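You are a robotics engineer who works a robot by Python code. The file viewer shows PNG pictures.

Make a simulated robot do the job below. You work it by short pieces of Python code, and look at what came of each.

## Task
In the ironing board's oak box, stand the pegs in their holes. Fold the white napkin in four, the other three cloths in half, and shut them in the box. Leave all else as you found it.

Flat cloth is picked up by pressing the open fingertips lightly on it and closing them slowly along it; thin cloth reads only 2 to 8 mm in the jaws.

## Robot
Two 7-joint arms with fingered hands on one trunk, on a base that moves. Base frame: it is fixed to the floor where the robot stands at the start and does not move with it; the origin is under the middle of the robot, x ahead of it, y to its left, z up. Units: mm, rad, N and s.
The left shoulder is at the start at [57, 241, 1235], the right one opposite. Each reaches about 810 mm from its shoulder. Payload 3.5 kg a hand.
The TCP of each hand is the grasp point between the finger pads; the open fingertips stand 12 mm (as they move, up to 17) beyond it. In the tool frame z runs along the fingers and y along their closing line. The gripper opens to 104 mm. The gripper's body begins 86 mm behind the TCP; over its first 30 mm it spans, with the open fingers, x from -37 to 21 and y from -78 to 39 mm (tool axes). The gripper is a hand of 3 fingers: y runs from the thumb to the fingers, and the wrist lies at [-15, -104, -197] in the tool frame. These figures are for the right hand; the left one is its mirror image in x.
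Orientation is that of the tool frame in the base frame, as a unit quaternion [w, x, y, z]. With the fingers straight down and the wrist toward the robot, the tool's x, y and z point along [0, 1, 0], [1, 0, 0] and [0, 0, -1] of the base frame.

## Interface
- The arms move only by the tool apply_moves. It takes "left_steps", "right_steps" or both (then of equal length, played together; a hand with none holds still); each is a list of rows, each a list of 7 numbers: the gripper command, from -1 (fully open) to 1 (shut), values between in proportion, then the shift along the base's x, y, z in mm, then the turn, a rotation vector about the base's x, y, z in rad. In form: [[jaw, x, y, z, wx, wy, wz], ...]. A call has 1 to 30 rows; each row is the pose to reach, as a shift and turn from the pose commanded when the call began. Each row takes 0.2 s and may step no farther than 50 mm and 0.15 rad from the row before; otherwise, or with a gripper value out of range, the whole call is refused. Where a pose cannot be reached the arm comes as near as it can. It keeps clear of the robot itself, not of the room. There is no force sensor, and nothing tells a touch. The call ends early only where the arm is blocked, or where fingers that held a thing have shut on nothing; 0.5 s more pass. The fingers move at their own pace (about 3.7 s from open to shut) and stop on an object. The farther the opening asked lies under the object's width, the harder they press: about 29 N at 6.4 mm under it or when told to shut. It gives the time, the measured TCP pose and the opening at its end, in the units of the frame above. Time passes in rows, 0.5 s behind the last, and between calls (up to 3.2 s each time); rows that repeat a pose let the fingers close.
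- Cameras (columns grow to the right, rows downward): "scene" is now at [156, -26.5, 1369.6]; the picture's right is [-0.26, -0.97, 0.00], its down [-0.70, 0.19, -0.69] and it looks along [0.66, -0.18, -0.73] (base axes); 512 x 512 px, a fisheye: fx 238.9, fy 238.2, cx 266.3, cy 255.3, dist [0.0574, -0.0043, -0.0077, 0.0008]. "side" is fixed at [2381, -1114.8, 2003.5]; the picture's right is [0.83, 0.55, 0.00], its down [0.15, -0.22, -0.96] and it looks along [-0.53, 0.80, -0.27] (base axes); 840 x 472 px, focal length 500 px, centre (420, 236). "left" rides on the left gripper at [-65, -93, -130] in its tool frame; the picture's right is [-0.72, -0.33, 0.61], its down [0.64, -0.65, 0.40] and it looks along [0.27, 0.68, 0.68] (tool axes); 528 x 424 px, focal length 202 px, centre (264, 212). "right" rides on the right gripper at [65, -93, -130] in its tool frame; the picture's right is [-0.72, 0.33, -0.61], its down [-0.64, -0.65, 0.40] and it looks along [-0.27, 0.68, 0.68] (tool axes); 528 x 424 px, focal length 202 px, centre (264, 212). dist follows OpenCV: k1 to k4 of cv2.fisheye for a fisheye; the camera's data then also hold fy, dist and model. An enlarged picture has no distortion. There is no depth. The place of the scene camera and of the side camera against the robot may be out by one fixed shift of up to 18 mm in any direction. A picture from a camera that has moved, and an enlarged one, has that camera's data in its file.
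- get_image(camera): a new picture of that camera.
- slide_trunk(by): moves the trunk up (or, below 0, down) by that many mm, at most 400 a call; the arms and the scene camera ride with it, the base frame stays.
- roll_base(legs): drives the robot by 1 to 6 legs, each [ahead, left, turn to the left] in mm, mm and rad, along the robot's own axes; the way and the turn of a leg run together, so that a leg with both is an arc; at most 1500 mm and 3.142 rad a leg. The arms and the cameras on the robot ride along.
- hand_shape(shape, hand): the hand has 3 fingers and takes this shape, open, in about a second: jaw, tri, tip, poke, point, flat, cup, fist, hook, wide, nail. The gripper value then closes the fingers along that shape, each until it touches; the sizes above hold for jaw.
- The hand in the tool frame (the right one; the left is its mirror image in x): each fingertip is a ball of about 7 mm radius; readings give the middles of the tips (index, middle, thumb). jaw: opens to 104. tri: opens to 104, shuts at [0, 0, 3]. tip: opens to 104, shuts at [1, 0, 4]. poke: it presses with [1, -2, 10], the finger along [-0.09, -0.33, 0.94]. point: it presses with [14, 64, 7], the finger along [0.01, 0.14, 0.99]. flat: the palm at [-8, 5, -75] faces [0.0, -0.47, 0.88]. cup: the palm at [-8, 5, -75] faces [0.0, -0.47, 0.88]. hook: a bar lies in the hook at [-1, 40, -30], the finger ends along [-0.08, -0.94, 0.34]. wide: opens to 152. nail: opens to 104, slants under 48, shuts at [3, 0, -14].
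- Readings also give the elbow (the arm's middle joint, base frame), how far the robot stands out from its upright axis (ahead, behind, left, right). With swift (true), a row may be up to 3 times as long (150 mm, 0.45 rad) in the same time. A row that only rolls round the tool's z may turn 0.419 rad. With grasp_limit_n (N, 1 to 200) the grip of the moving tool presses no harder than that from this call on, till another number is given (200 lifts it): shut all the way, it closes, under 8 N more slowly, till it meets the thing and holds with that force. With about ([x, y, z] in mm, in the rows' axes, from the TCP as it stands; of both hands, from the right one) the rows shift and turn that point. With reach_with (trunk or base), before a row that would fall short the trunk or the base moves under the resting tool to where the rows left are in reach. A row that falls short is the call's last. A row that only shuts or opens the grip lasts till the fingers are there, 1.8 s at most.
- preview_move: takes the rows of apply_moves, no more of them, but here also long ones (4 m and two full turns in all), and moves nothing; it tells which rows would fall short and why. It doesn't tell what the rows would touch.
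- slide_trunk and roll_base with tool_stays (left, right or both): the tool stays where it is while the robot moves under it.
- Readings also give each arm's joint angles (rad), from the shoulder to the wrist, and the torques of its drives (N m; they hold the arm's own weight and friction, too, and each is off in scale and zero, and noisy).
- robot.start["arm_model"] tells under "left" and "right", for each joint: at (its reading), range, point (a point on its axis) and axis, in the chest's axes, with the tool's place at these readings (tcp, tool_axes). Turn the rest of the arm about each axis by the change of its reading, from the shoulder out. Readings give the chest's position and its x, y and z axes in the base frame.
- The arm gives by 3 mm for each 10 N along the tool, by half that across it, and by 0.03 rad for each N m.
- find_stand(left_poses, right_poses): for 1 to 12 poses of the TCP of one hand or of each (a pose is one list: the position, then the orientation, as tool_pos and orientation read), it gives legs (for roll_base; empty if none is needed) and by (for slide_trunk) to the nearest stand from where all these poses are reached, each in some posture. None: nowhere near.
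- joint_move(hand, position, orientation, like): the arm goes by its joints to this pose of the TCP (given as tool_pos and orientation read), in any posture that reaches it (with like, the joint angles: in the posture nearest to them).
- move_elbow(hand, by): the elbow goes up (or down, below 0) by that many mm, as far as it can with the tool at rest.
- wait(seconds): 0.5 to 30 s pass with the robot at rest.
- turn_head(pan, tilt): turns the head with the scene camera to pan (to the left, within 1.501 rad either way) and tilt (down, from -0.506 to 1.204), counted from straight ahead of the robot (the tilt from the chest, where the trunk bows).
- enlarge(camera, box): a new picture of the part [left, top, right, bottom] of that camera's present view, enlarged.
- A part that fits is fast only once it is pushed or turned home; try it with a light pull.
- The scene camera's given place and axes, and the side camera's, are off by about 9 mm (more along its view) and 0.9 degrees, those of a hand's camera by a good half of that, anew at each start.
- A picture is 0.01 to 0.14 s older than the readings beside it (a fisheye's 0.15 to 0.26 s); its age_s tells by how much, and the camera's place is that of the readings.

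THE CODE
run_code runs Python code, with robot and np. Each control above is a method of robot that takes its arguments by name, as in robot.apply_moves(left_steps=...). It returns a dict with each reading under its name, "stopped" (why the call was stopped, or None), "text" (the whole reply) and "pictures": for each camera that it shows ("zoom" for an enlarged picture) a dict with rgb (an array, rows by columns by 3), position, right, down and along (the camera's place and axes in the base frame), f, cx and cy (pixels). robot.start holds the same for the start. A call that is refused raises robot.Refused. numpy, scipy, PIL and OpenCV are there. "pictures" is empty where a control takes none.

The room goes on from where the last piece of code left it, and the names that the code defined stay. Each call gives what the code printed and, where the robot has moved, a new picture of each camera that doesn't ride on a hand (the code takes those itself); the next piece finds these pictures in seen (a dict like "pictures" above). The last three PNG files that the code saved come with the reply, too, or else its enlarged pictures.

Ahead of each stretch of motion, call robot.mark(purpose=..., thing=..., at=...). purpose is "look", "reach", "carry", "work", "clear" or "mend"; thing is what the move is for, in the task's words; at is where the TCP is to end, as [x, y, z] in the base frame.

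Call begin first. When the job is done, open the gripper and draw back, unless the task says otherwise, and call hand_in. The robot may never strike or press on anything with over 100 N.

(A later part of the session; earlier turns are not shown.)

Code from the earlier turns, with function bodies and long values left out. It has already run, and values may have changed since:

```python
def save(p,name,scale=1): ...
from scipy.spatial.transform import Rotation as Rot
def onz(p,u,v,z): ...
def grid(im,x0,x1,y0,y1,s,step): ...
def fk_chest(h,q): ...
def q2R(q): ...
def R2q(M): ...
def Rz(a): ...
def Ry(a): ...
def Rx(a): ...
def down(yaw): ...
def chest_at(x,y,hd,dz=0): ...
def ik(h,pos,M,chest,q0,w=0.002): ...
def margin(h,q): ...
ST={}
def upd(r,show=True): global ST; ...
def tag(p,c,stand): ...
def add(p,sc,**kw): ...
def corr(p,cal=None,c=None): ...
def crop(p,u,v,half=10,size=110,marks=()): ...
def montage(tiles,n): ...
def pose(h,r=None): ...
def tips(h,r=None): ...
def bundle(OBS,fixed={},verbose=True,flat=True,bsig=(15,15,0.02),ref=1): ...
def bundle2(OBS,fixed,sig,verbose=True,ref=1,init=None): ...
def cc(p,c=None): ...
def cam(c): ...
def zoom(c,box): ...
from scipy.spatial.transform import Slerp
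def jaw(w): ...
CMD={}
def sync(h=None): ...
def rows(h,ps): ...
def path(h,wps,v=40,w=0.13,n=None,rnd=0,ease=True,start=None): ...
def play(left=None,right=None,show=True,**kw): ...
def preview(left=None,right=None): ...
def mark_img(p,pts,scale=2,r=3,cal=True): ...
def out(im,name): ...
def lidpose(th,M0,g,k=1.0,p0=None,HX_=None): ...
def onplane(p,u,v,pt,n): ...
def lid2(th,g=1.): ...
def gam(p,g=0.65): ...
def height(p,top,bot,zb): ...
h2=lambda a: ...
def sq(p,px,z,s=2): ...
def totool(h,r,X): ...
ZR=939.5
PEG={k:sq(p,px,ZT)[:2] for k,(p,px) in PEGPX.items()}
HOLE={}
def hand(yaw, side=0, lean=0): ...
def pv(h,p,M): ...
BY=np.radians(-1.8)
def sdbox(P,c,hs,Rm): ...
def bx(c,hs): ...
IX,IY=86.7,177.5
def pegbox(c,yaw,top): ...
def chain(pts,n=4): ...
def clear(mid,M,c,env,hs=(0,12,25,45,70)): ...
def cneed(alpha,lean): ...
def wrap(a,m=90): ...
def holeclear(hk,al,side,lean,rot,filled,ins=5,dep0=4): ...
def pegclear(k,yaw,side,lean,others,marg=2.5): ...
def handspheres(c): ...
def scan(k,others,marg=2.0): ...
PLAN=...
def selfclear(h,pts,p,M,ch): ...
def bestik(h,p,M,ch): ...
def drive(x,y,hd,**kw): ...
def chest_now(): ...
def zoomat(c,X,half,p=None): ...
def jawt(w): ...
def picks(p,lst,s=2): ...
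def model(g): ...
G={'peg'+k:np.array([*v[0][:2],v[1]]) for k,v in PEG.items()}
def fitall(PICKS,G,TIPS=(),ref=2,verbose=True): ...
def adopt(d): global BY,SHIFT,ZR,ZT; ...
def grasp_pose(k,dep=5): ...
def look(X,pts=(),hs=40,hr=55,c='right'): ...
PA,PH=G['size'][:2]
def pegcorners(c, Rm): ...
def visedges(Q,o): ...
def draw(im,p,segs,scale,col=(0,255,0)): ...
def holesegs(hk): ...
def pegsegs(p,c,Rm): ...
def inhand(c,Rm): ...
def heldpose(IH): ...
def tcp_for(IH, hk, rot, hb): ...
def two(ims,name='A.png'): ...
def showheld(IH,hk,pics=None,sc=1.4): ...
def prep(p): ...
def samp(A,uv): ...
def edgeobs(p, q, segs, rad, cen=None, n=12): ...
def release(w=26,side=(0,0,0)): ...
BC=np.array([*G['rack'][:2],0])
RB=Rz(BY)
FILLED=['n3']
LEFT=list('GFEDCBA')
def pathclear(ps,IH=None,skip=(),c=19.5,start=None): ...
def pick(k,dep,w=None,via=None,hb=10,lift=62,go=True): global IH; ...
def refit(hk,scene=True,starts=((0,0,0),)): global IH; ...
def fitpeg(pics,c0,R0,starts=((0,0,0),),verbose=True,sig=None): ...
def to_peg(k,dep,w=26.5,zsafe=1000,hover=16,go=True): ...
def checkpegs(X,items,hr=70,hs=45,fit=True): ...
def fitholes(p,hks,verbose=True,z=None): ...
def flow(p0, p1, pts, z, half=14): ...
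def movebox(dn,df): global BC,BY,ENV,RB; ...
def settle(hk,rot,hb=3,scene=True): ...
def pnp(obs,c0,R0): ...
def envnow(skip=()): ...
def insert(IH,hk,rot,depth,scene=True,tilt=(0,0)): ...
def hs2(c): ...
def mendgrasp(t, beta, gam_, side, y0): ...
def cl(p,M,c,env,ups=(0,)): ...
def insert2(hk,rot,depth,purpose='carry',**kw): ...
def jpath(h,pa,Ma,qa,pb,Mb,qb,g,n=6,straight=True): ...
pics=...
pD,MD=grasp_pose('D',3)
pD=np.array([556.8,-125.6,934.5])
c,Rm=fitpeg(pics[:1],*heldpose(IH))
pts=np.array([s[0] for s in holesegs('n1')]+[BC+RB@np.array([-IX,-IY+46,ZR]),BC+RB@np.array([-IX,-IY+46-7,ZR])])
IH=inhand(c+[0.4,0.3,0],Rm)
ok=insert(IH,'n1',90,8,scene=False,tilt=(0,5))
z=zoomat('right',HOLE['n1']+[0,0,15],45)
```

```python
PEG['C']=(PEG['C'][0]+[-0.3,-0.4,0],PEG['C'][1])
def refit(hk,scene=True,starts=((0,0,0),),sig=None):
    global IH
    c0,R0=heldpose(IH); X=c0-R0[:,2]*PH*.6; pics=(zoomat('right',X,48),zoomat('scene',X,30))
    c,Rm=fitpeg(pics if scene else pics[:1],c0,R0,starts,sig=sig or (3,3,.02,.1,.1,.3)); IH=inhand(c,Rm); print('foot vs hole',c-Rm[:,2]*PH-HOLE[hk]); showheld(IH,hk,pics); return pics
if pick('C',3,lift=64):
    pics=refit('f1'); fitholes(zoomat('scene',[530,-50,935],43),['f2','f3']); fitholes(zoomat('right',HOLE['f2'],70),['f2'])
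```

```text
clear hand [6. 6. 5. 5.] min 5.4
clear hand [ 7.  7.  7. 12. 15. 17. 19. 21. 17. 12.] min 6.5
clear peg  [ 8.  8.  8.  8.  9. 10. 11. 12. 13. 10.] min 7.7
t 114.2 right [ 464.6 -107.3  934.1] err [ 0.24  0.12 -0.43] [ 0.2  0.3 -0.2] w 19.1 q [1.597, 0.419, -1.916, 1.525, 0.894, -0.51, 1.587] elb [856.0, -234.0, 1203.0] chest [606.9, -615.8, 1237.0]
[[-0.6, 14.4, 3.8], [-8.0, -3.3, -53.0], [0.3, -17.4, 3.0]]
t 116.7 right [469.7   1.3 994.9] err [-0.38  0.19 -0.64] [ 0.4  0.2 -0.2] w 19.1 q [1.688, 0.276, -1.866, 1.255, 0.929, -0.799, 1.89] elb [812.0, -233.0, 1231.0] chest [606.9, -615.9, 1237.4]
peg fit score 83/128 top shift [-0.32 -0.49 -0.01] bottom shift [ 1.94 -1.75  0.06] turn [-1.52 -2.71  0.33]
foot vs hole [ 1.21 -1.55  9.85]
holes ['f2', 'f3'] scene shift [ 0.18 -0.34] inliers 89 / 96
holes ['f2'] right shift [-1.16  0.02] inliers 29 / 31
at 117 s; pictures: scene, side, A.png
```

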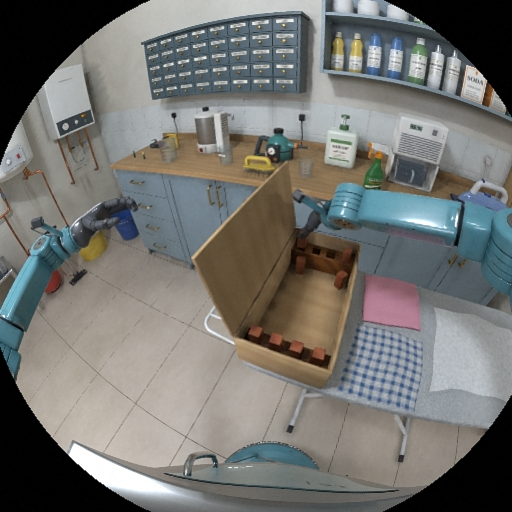

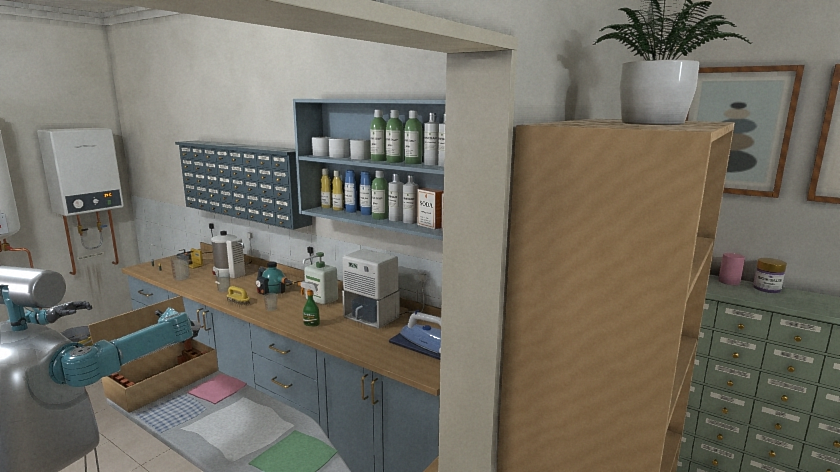

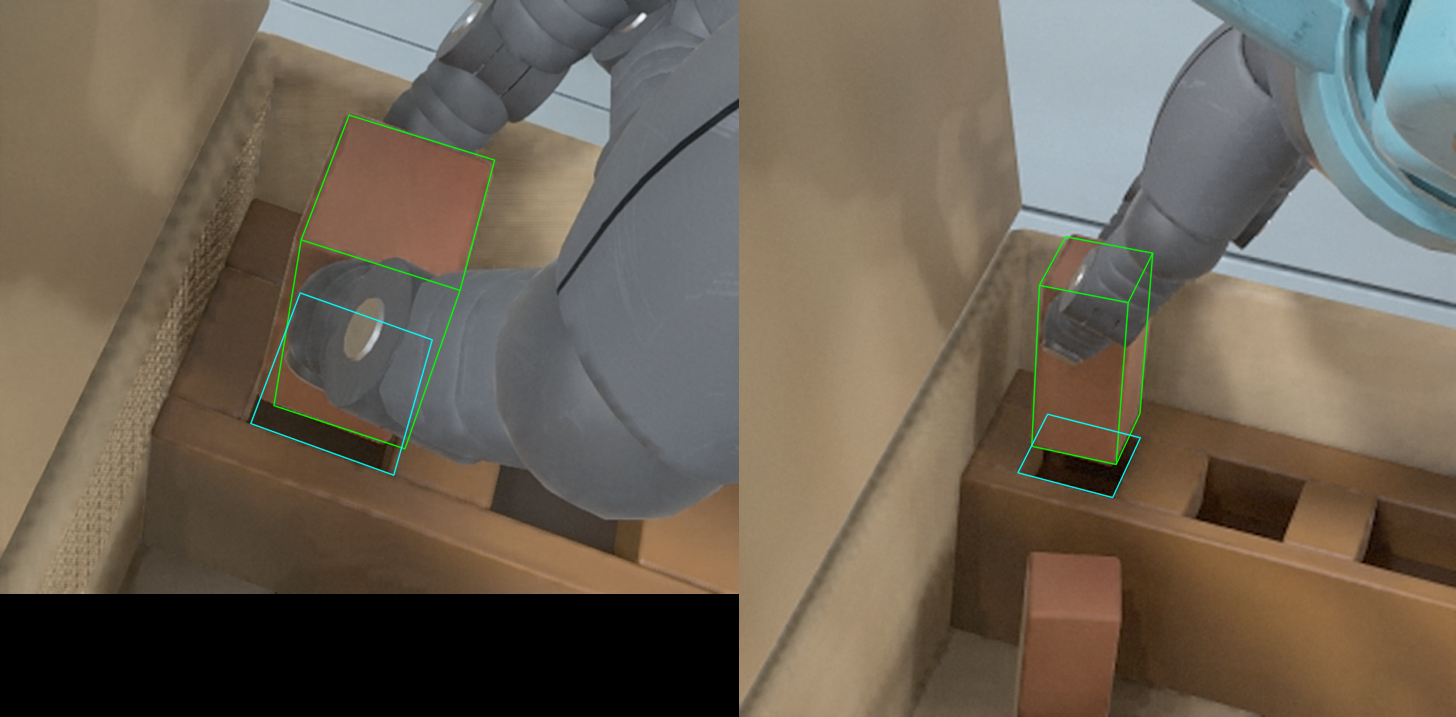

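```python
za=zoomat('right',HOLE['f1']+[0,-5,18],35); zb=zoomat('scene',HOLE['f1']+[0,-5,20],16)
save(gam(za,.5),'A.png',2); save(gam(zb,.5),'B.png',2)
```

```text
at 117 s; pictures: A.png, B.png
```

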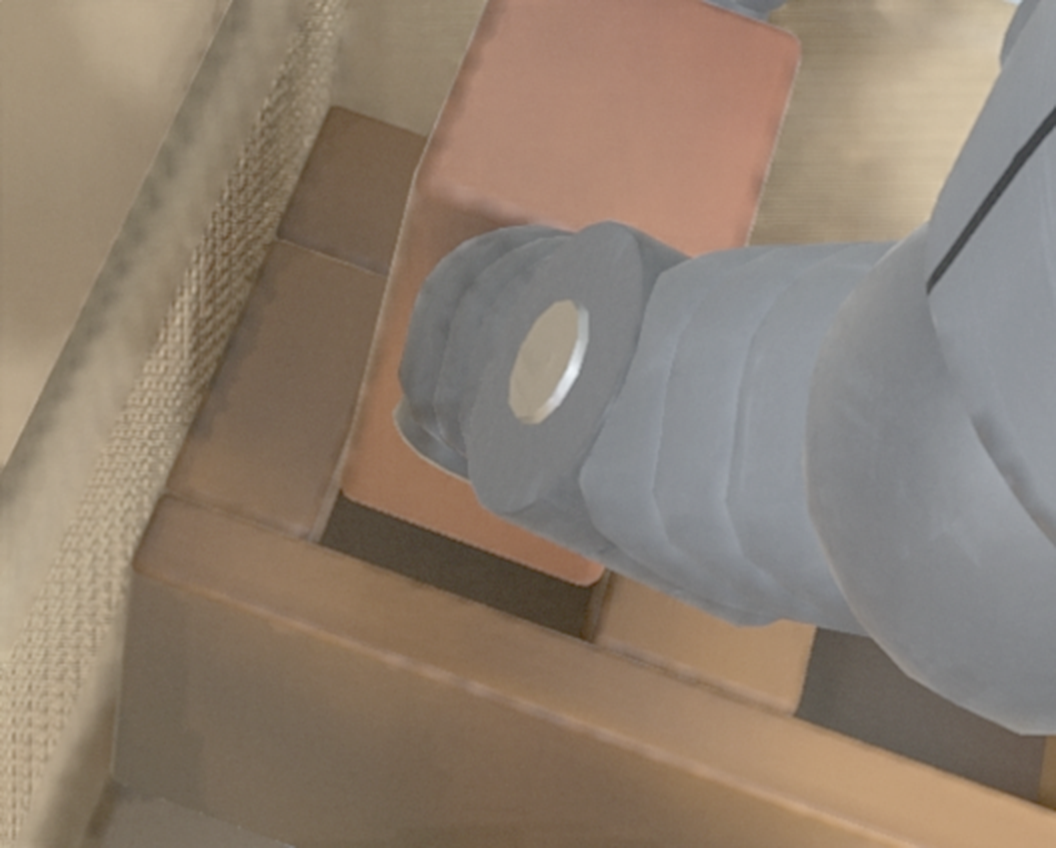

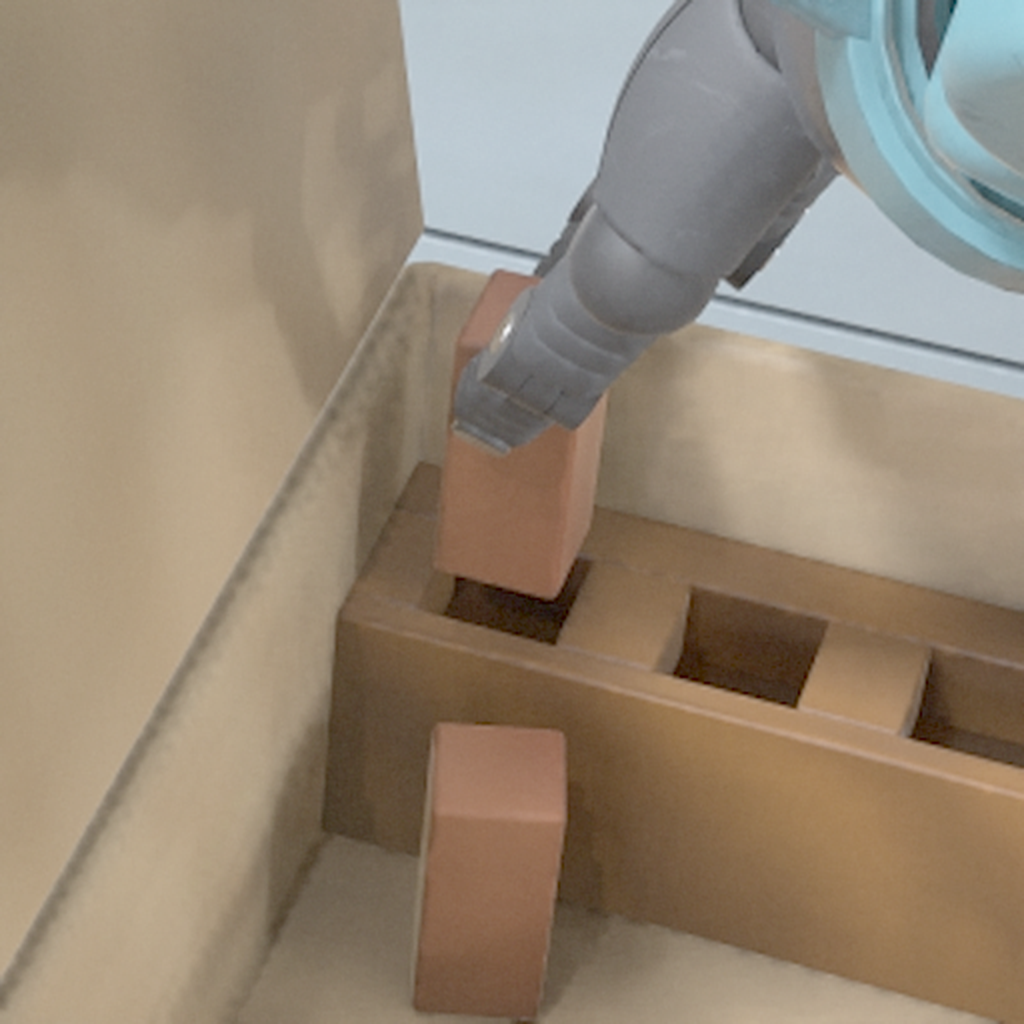

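```python
def frontoff(p,foot,mouth,zb,s=2):
    q=cc(p); f=np.array([onz(q,u/s,v/s,zb) for u,v in foot]); m=np.array([onz(q,u/s,v/s,ZR) for u,v in mouth])
    fc=f.mean(0)+RB@[0,PA/2,0]; mc=m.mean(0)+RB@[0,G['size'][2]/2,0]; an=lambda e:np.degrees(np.arctan2(e[1,1]-e[0,1],e[1,0]-e[0,0]))
    print('foot',fc,'hole',mc,'off',fc-mc,'yaw',round(an(f)-an(m),1),'len',np.linalg.norm(f[1]-f[0]).round(1),np.linalg.norm(m[1]-m[0]).round(1)); return fc,mc
zb_=(heldpose(IH)[0])[2]-PH
fa=frontoff(za,[(340,494),(597,589)],[(310,541),(596,643)],zb_); fb=frontoff(zb,[(437,567),(553,600)],[(418,607),(556,646)],zb_)
print(HOLE['f1'],onz(cc(za),418/2,178/2,zb_+PH)+RB@[PA/2,PA/2,0],onz(cc(za),803/2,37/2,zb_+PH)-RB@[PA/2,PA/2,0],onz(cc(zb),457/2,346/2,zb_+PH)+RB@[PA/2,PA/2,0])
```

```text
foot [467.05  -0.   947.58] hole [467.24   1.3  937.79] off [-0.19 -1.31  9.79] yaw -0.7 len 21.5 24.7
foot [469.02   0.25 947.58] hole [468.53   1.58 937.79] off [ 0.48 -1.33  9.79] yaw -0.5 len 20.8 24.9
[468.44   1.26 937.79] [466.9    1.19 995.35] [467.4    0.63 995.35] [469.12   0.04 995.35]
at 117 s; pictures: none, as the robot has not moved
```

```python
IH=inhand(HOLE['f1']+[0.1,-1.2,9.8+PH],Rz(BY))
ok=insert(IH,'f1',90,8,tilt=(0,-4)); print(ok)
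two([mark_img(gam(zoomat('right',HOLE['f1']+[0,-5,18],42),.5),[],1.2),mark_img(gam(zoomat('scene',HOLE['f1']+[0,-5,20],20),.5),[],1)])
```

```text
t 118.1 right [469.8  -0.6 976.8] err [-0.07  0.06 -0.27] [0.2 0.2 0.1] w 19.1 q [1.641, 0.284, -1.88, 1.3, 0.731, -0.803, 2.023] elb [814.0, -233.0, 1217.0] chest [606.9, -615.9, 1237.4]
peg fit score 79/123 top shift [-0.75  1.31 -0.86] bottom shift [ 0.32  3.21 -0.68] turn [ 2.29 -1.26 -0.2 ]
foot vs hole [ 0.38  3.56 -8.94]
True
at 118 s; pictures: scene, side, A.png
```

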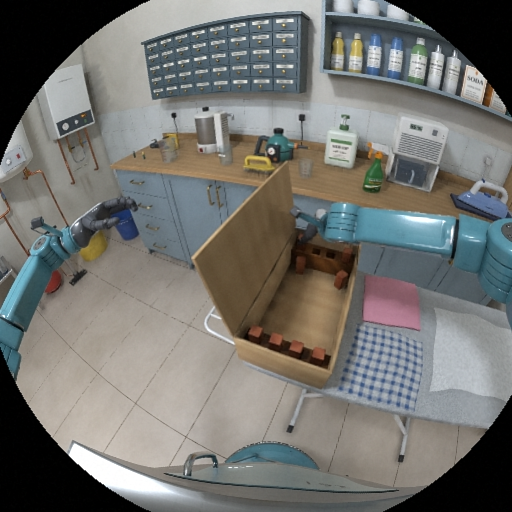

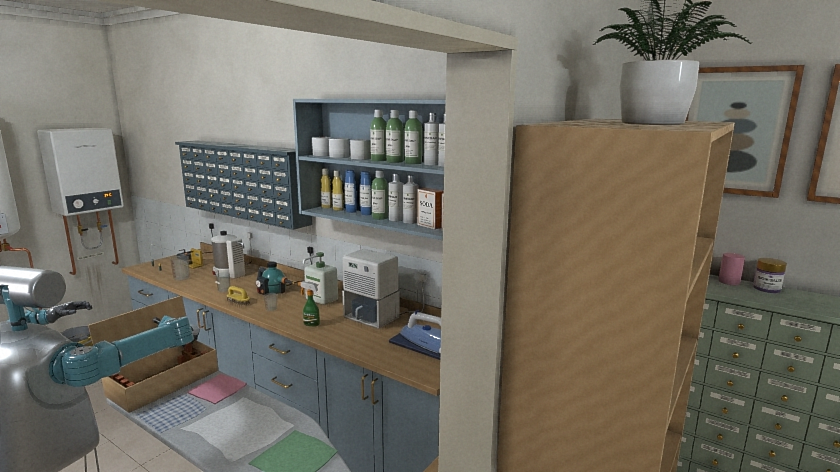

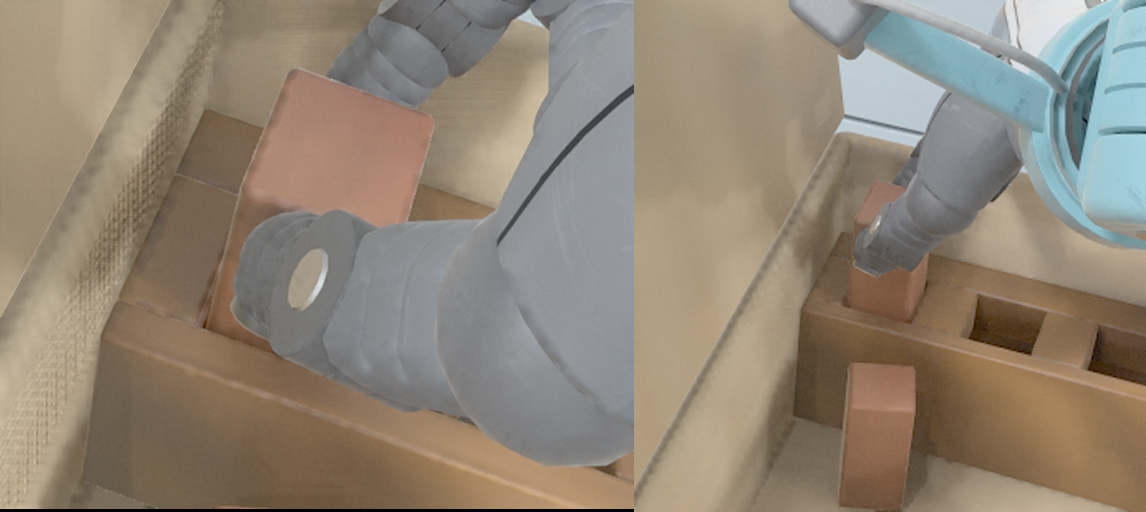

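```python
release(23.5); FILLED.append('f1')
PLAN['A']=(200,-30,5,'f2',180); PEG['A']=(PEG['A'][0]+[0,-0.5,0],PEG['A'][1])
p0,M0,g0=CMD['right']; p,M=grasp_pose('A',3.5)
wp=jpath('right',p0+[4,-3,22],M0,ST['right_joint angles'],p+[14,-10,60],M,[1.7,0.4,-2.1,1.0,0.2,0.2,1.0],jawt(26.5))
ps=path('right',wp+[[p+[2,0,16],M,jawt(26.5)]],v=25,w=.135,rnd=.45)
a=pathclear(ps); b=pathclear(path('right',[[p,M,0]],v=6,start=ps[-1]),start=ps[-1],skip=['A'],c=20.5); r=preview(right=ps+[[p,M,jawt(26.5)]])
if a[0]>1 and b[0]>0.5 and 'every row' in r['text']:
    robot.mark(purpose='reach',thing='peg',at=[float(x) for x in p]); play(right=ps)
    checkpegs([490,-30,940],['A','f1'],hr=60,hs=35)
```

```text
clear hand [ 5. 17. 21. 21. 22. 23. 24. 24. 23. 23. 22. 22. 22. 22. 23. 24. 26. 27. 19. 11.  7.] min 3.1
clear hand [7. 6. 5. 5. 4.] min 4.4
every row is in reach
right fingertips at the last pose, as now bent (base frame): [[463.0, -48.0, 930.0], [494.0, -61.0, 986.0], [497.0, -34.0, 928.0]]
t 123.8 right [481.6 -43.7 948.5] err [-0.11 -0.6   0.04] [-0.2 -0.   0.2] w 26.2 q [1.78, 0.278, -2.232, 1.157, -0.206, 0.386, 1.213] elb [817.0, -232.0, 1247.0] chest [606.8, -615.7, 1236.1]
A peg fit score 126/206 top shift [-0.05  1.58  0.41] bottom shift [-0.07  1.96  0.41] turn [ 0.46  0.03 -1.53]
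f1 peg fit score 23/37 top shift [-0.77  1.27  0.59] bottom shift [ 3.42 -1.88  0.87] turn [-3.49 -5.25 -6.76]
at 124 s; pictures: scene, side, A.png
```

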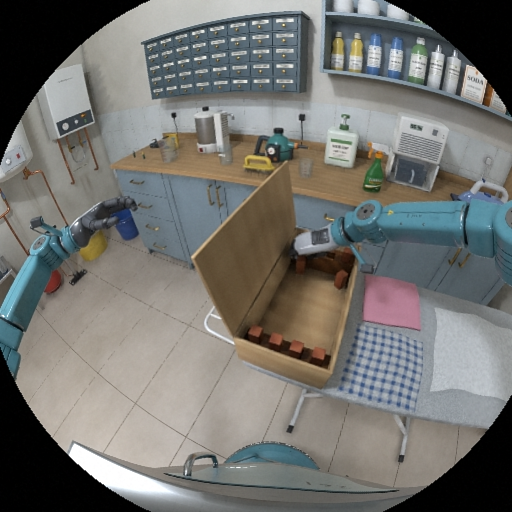

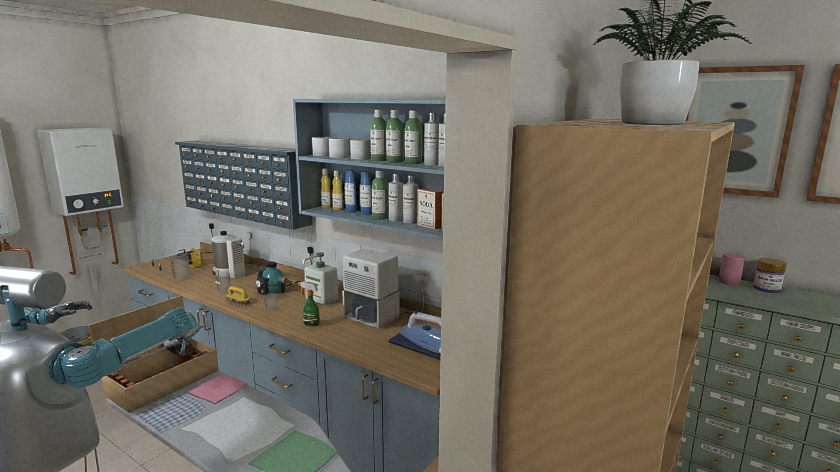

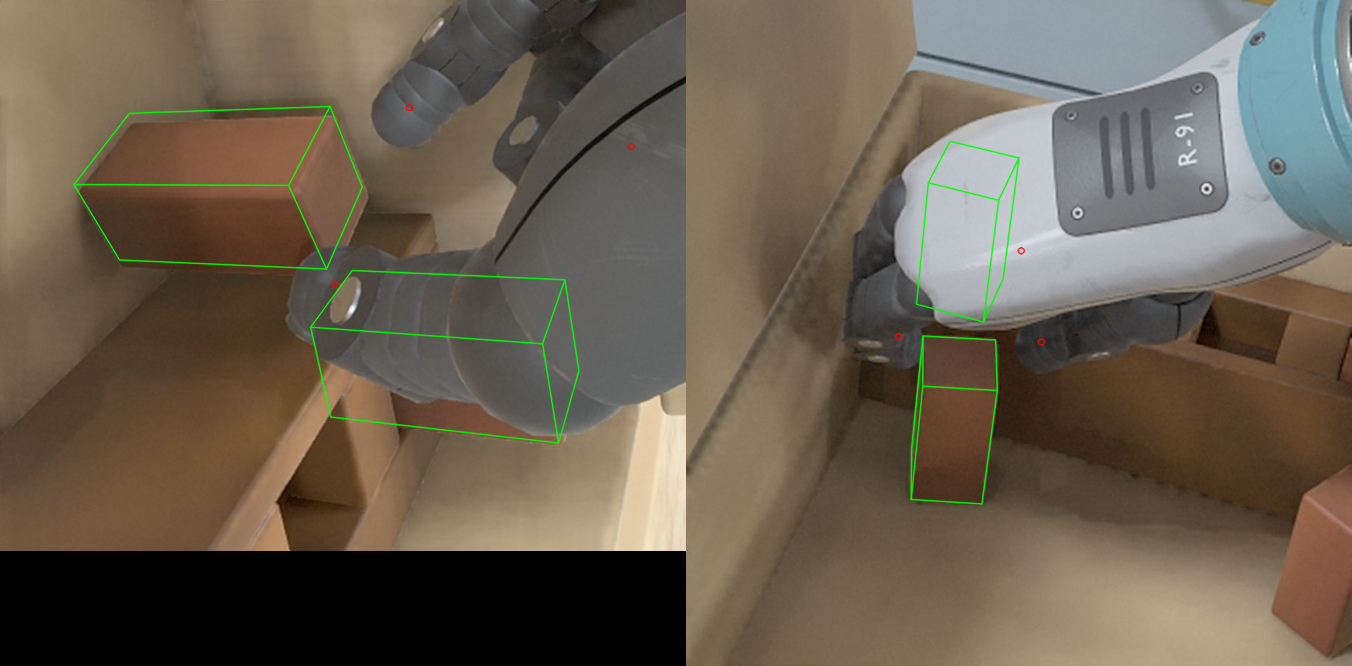

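```python
PEG['A']=(PEG['A'][0]+[0,1.4,0],PEG['A'][1]-0.7)
if pick('A',3.5,lift=64,via=[507,-28]):
    pics=refit('f2',starts=((0,0,0),(0,0,5),(0,5,0),(5,0,0),(-5,0,0))); fitholes(zoomat('scene',[530,-50,935],43),['f3']); fitholes(zoomat('right',HOLE['f3'],70),['f3'])
```

```text
clear hand [7. 5. 5. 4.] min 4.3
clear hand [ 4.  9. 13. 19. 30. 25. 22. 19.] min 4.3
clear peg  [ 9.  9.  9. 12. 13. 16. 13. 10.] min 8.2
t 126.2 right [479.9 -41.6 932.4] err [ 0.19  0.1  -0.06] [-0.2 -0.   0.2] w 19.1 q [1.731, 0.264, -2.215, 1.112, -0.208, 0.389, 1.187] elb [812.0, -232.0, 1233.0] chest [606.8, -615.6, 1236.1]
[[-0.1, 14.8, 3.8], [-9.1, -3.6, -52.7], [0.1, -16.9, 2.4]]
t 128.2 right [510.5  -2.1 992.8] err [-0.17 -0.23 -0.66] [-0.2  0.2  0.2] w 19.1 q [1.97, 0.262, -2.417, 1.244, -0.127, 0.199, 1.482] elb [818.0, -239.0, 1299.0] chest [606.9, -615.5, 1236.0]
peg fit score 145/200 top shift [2.34 0.66 1.2 ] bottom shift [ 1.61 -1.68  1.26] turn [-2.79  0.94  2.6 ]
foot vs hole [ 1.12 -1.91 10.66]
holes ['f3'] scene shift [ 0.58 -0.4 ] inliers 45 / 48
holes ['f3'] right shift [-0.23  1.94] inliers 48 / 48
at 128 s; pictures: scene, side, A.png
```

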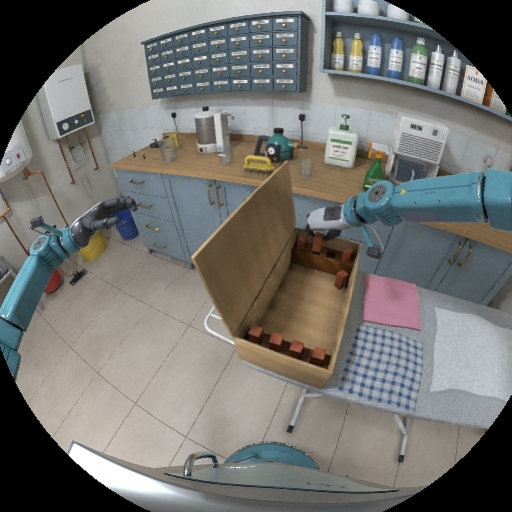

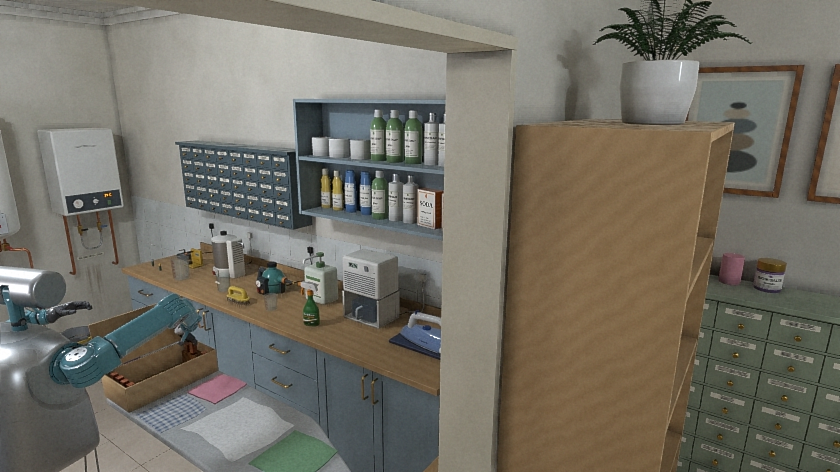

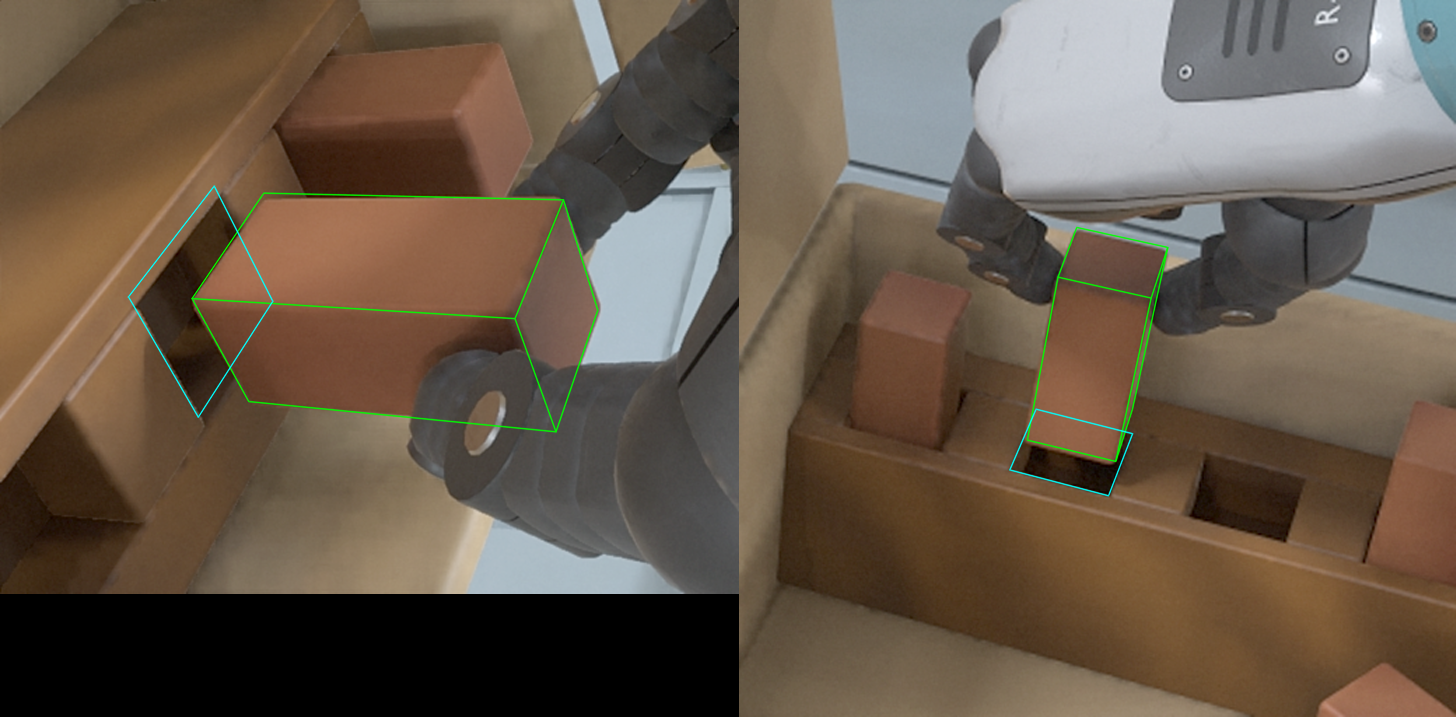

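```python
def relfit(hk,refs,starts=((0,0,0),),zs=1.0):
    global IH
    c0,R0=heldpose(IH); X=c0-R0[:,2]*PH*.75; pics=[zoomat('right',X,70),zoomat('scene',X,32)]; o=[]
    for p in pics:
        x=fitholes(p,refs); q=dict(p); q['position']=np.array(p['position'])-np.r_[x,0]; o.append(q)
    c,Rm=fitpeg(o,c0,R0,starts,sig=(3,3,zs,.15,.15,.3)); IH=inhand(c,Rm); print('foot vs hole',c-Rm[:,2]*PH-HOLE[hk]); showheld(IH,hk,o,1.5); return o
pics=relfit('f2',['f3'])
```

```text
holes ['f3'] right shift [-0.29  1.89] inliers 48 / 48
holes ['f3'] scene shift [ 0.68 -0.54] inliers 43 / 48
peg fit score 162/201 top shift [-0.44 -1.39 -0.19] bottom shift [-0.41 -0.74 -0.22] turn [ 0.79 -0.02  0.26]
foot vs hole [ 0.71 -2.65 10.44]
at 128 s; pictures: A.png
```

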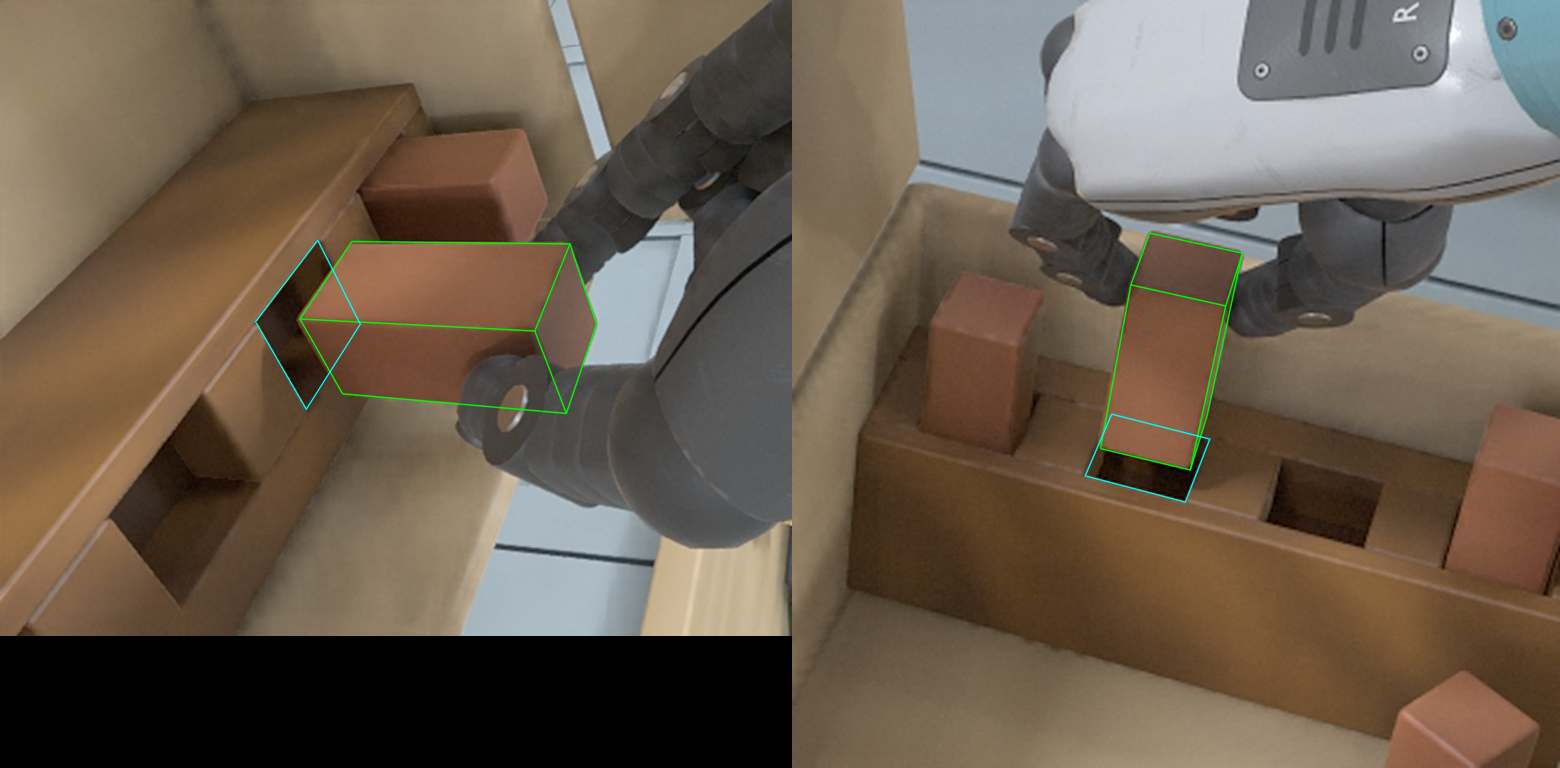

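```python
ok=insert(IH,'f2',180,12); print(ok)
two([mark_img(gam(zoomat('right',HOLE['f2']+[0,-5,18],55),.5),[],1.2),mark_img(gam(zoomat('scene',HOLE['f2']+[0,-5,20],24),.5),[],1)])
if ok:
    release(25); FILLED.append('f2')
    PEG['B']=(PEG['B'][0]+[0,-0.3,0],PEG['B'][1])
    for pl in[(128,-30,-4),(125,-30,0),(122,-30,0),(125,-35,0),(130,-35,-3),(133,-35,-6)]:
        PLAN['B']=(*pl,'f3',180); p,M=grasp_pose('B',3.5); c=cneed(wrap(pl[0]-PEG['B'][1]),pl[2]); print(pl,c,cl(p,M,c+2,envnow(['B']),(0,10,20,40)))
```

```text
t 129.8 right [508.6  -0.6 970.1] err [-0.51  0.17 -0.24] [-0.1  0.3  0.3] w 19.1 q [1.939, 0.229, -2.45, 1.257, -0.122, 0.091, 1.494] elb [807.9, -238.0, 1290.0] chest [606.8, -615.5, 1236.0]
peg fit score 98/171 top shift [0.31 1.6  0.59] bottom shift [-0.04  1.54  0.6 ] turn [-0.07  0.42  0.72]
foot vs hole [ -0.7    1.79 -11.66]
True
(128, -30, -4) 18.588246718787268 1.065269514957178
(125, -30, 0) 18.915731279190602 0.6744110148372862
(122, -30, 0) 19.357937795569946 1.997743531120066
(125, -35, 0) 18.915731279190602 1.3055173335054215
(130, -35, -3) 18.355163480742526 0.7424125625549385
(133, -35, -6) 18.159696283431714 0.5493234661750117
at 131 s; pictures: scene, side, A.png
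```

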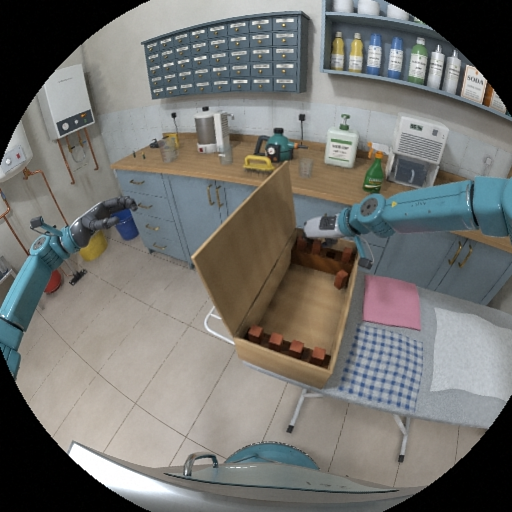

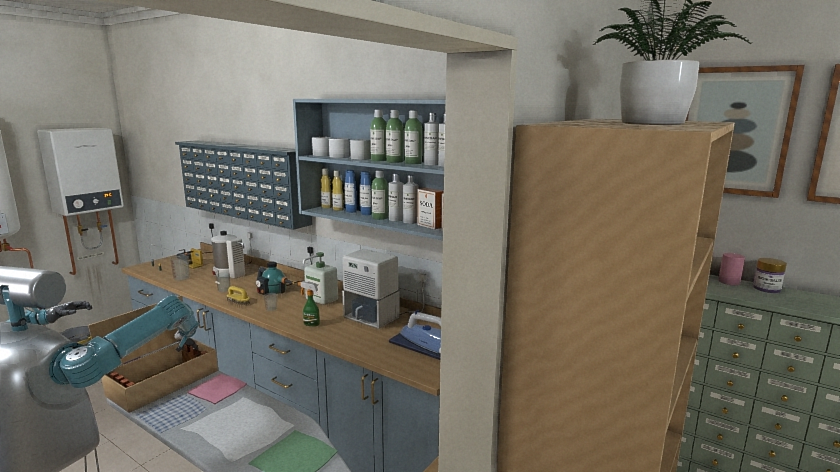

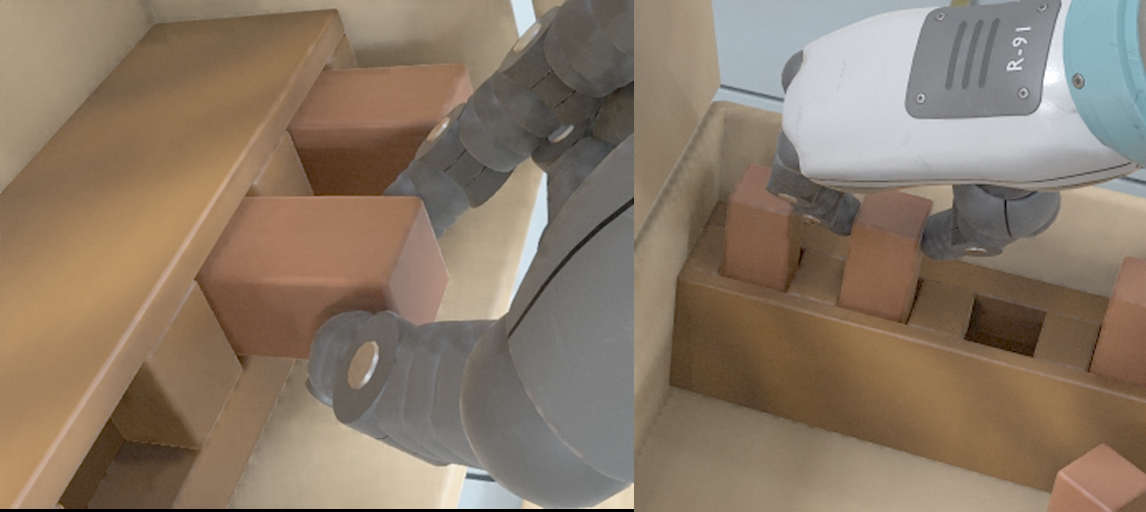

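```python
PLAN['B']=(121,-30,0,'f3',180)
p0,M0,g0=CMD['right']; p,M=grasp_pose('B',3.5)
wp=jpath('right',p0+[0,-8,26],M0,ST['right_joint angles'],p+[-10,-5,62],M,[1.8,0.3,-1.9,1.6,0.4,-1.2,1.7],jawt(28))
ps=path('right',wp+[[p+[-1,0,15],M,jawt(28)]],v=25,w=.135,rnd=.45)
a=pathclear(ps); b=pathclear(path('right',[[p,M,0]],v=6,start=ps[-1]),start=ps[-1],skip=['B'],c=21.5); r=preview(right=ps+[[p,M,jawt(28)]])
if a[0]>1 and b[0]>0.5 and 'every row' in r['text']:
    robot.mark(purpose='reach',thing='peg',at=[float(x) for x in p]); play(right=ps); print(ST['right_fingertips'])
    checkpegs([580,-45,940],['B','f4'],hr=60,hs=45)
```

```text
clear hand [ 1. 14. 19. 21. 23. 24. 27. 31. 34. 30. 24. 19. 10.  6.  5.] min 0.2
clear hand [4. 3. 3. 3. 3.] min 2.7
every row is in reach
right fingertips at the last pose, as now bent (base frame): [[585.0, -40.0, 930.0], [578.0, -71.0, 985.0], [605.0, -74.0, 931.0]]
at 131 s; pictures: scene, side
```

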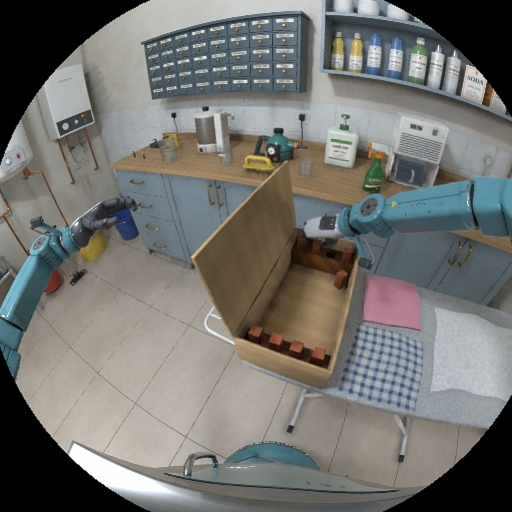

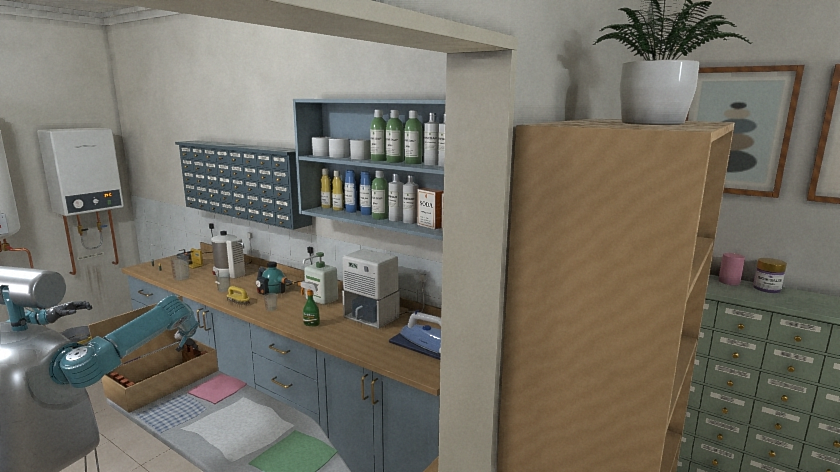

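```python
robot.mark(purpose='reach',thing='peg',at=[float(x) for x in p]); play(right=ps); print(ST['right_fingertips'])
checkpegs([580,-45,940],['B','f4'],hr=60,hs=45)
```

```text
t 134.4 right [591.3 -57.7 948.8] err [-0.53 -0.15 -0.2 ] [0.1 0.3 0.2] w 28.1 q [1.85, 0.253, -2.178, 1.606, 0.85, -1.178, 1.223] elb [809.0, -235.0, 1271.0] chest [606.9, -615.8, 1236.8]
[[0.1, 21.9, 4.3], [-8.8, -4.4, -46.7], [-0.5, -21.8, 3.0]]
B peg fit score 152/184 top shift [-0.64 -2.32  2.02] bottom shift [-0.18 -2.1   2.02] turn [ 0.26 -0.55 -0.03]
f4 peg fit score 10/25 top shift [-0.65  7.04 -4.3 ] bottom shift [ 7.12 10.1  -3.56] turn [ 3.28 -9.52  4.99]
at 134 s; pictures: scene, side, A.png
```

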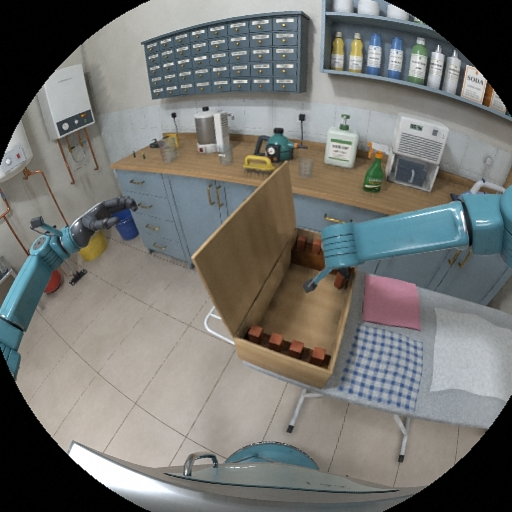

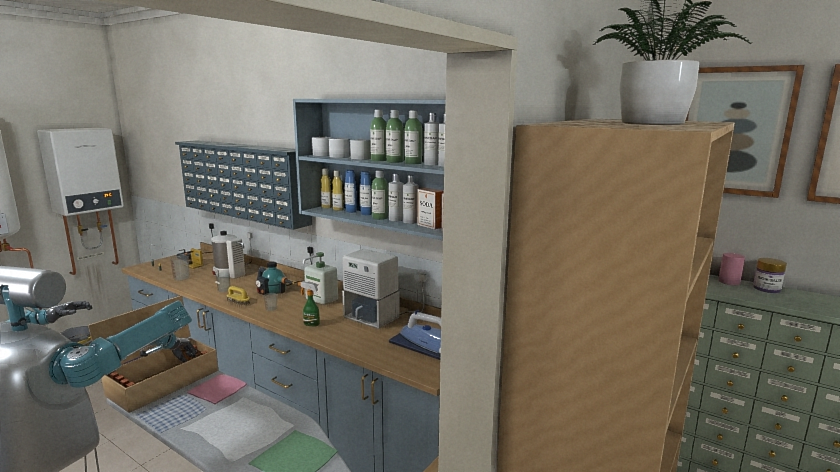

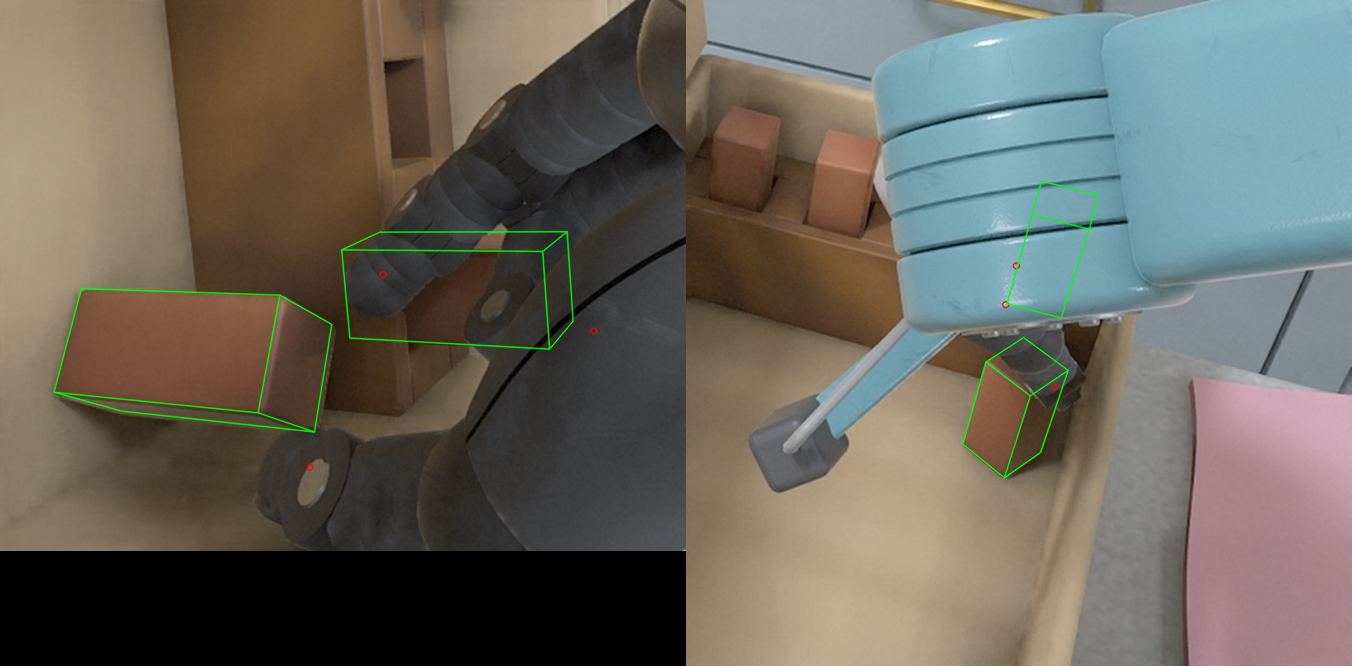

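```python
PEG['B']=(PEG['B'][0]+[0,-0.5,0],PEG['B'][1])
p,M=grasp_pose('B',4); robot.mark(purpose='reach',thing='peg',at=[float(x) for x in p])
play(right=path('right',[[p,M,jawt(28)]],v=8),show=False); play(right=[[p,M,1.]],grasp_limit_n=8); print(ST['right_fingertips'])
c0,R0=PEG['B'][0],Rz(np.radians(PEG['B'][1])); pics=(zoomat('right',c0-[0,0,20],55),zoomat('scene',c0-[0,0,20],30))
c,Rm=fitpeg(pics,c0,R0,starts=((0,0,0),(0,0,-8),(0,0,-16),(0,0,-24)),sig=(3,3,.02,.1,.1,.3)); IH=inhand(c,Rm); showheld(IH,None,pics)
if 14<ST['right_grip_width']<27:
    p2,M2=tcp_for(IH,'f3',170,10); LEFT.remove('B'); Mm=Slerp([0,1],Rot.from_matrix([M,M2]))(.7).as_matrix()
    ps=path('right',[[p+[-3,0,62],M,1.],[np.r_[552,-38,p2[2]+6],Mm,1.],[p2+[0,0,5],M2,1.],[p2,M2,1.]],v=24,rnd=.45)
    a=pathclear(ps,IH,c=17); r=preview(right=ps)
    if a[0]>1 and a[1]>2 and 'every row' in r['text']:
        robot.mark(purpose='carry',thing='peg',at=[float(x) for x in p2-[0,0,22]]); play(right=ps); pics=refit('f3',starts=((0,0,0),(0,0,-6)))
```

```text
t 136.7 right [592.4 -57.7 933.7] err [-0.43  0.35  0.2 ] [0.1 0.3 0.2] w 21.2 q [1.815, 0.25, -2.185, 1.588, 0.819, -1.169, 1.239] elb [808.0, -234.0, 1260.0] chest [606.9, -615.7, 1236.8]
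[[0.3, 16.6, 4.2], [-8.9, -2.7, -51.8], [-0.5, -17.1, 1.9]]
peg fit score 106/152 top shift [ 1.34 -2.31  2.99] bottom shift [ 1.22 -2.88  3.  ] turn [ -0.7    0.05 -15.5 ]
clear hand [ 5.  7.  9. 17. 24. 30. 35. 28. 21. 17. 15.] min 5.3
clear peg  [ 5.  6.  7. 12. 20. 19. 17. 16. 15. 12. 10.] min 4.9
every row is in reach
right fingertips at the last pose, as now bent (base frame): [[533.0, 3.0, 988.0], [548.0, -21.0, 1041.0], [565.0, -5.0, 990.0]]
t 139.5 right [547.8  -2.7 992.3] err [-0.78  0.01  0.57] [-0.2  0.5  0.3] w 20.7 q [1.89, 0.415, -2.145, 1.44, 1.15, -0.436, 0.175] elb [858.0, -236.0, 1281.0] chest [606.9, -615.7, 1236.7]
peg fit score 118/189 top shift [-2.17  3.08 -2.46] bottom shift [-0.95  2.53 -2.45] turn [-0.66 -1.46 -1.12]
foot vs hole [-2.13  2.41  8.09]
at 140 s; pictures: scene, side, A.png
```

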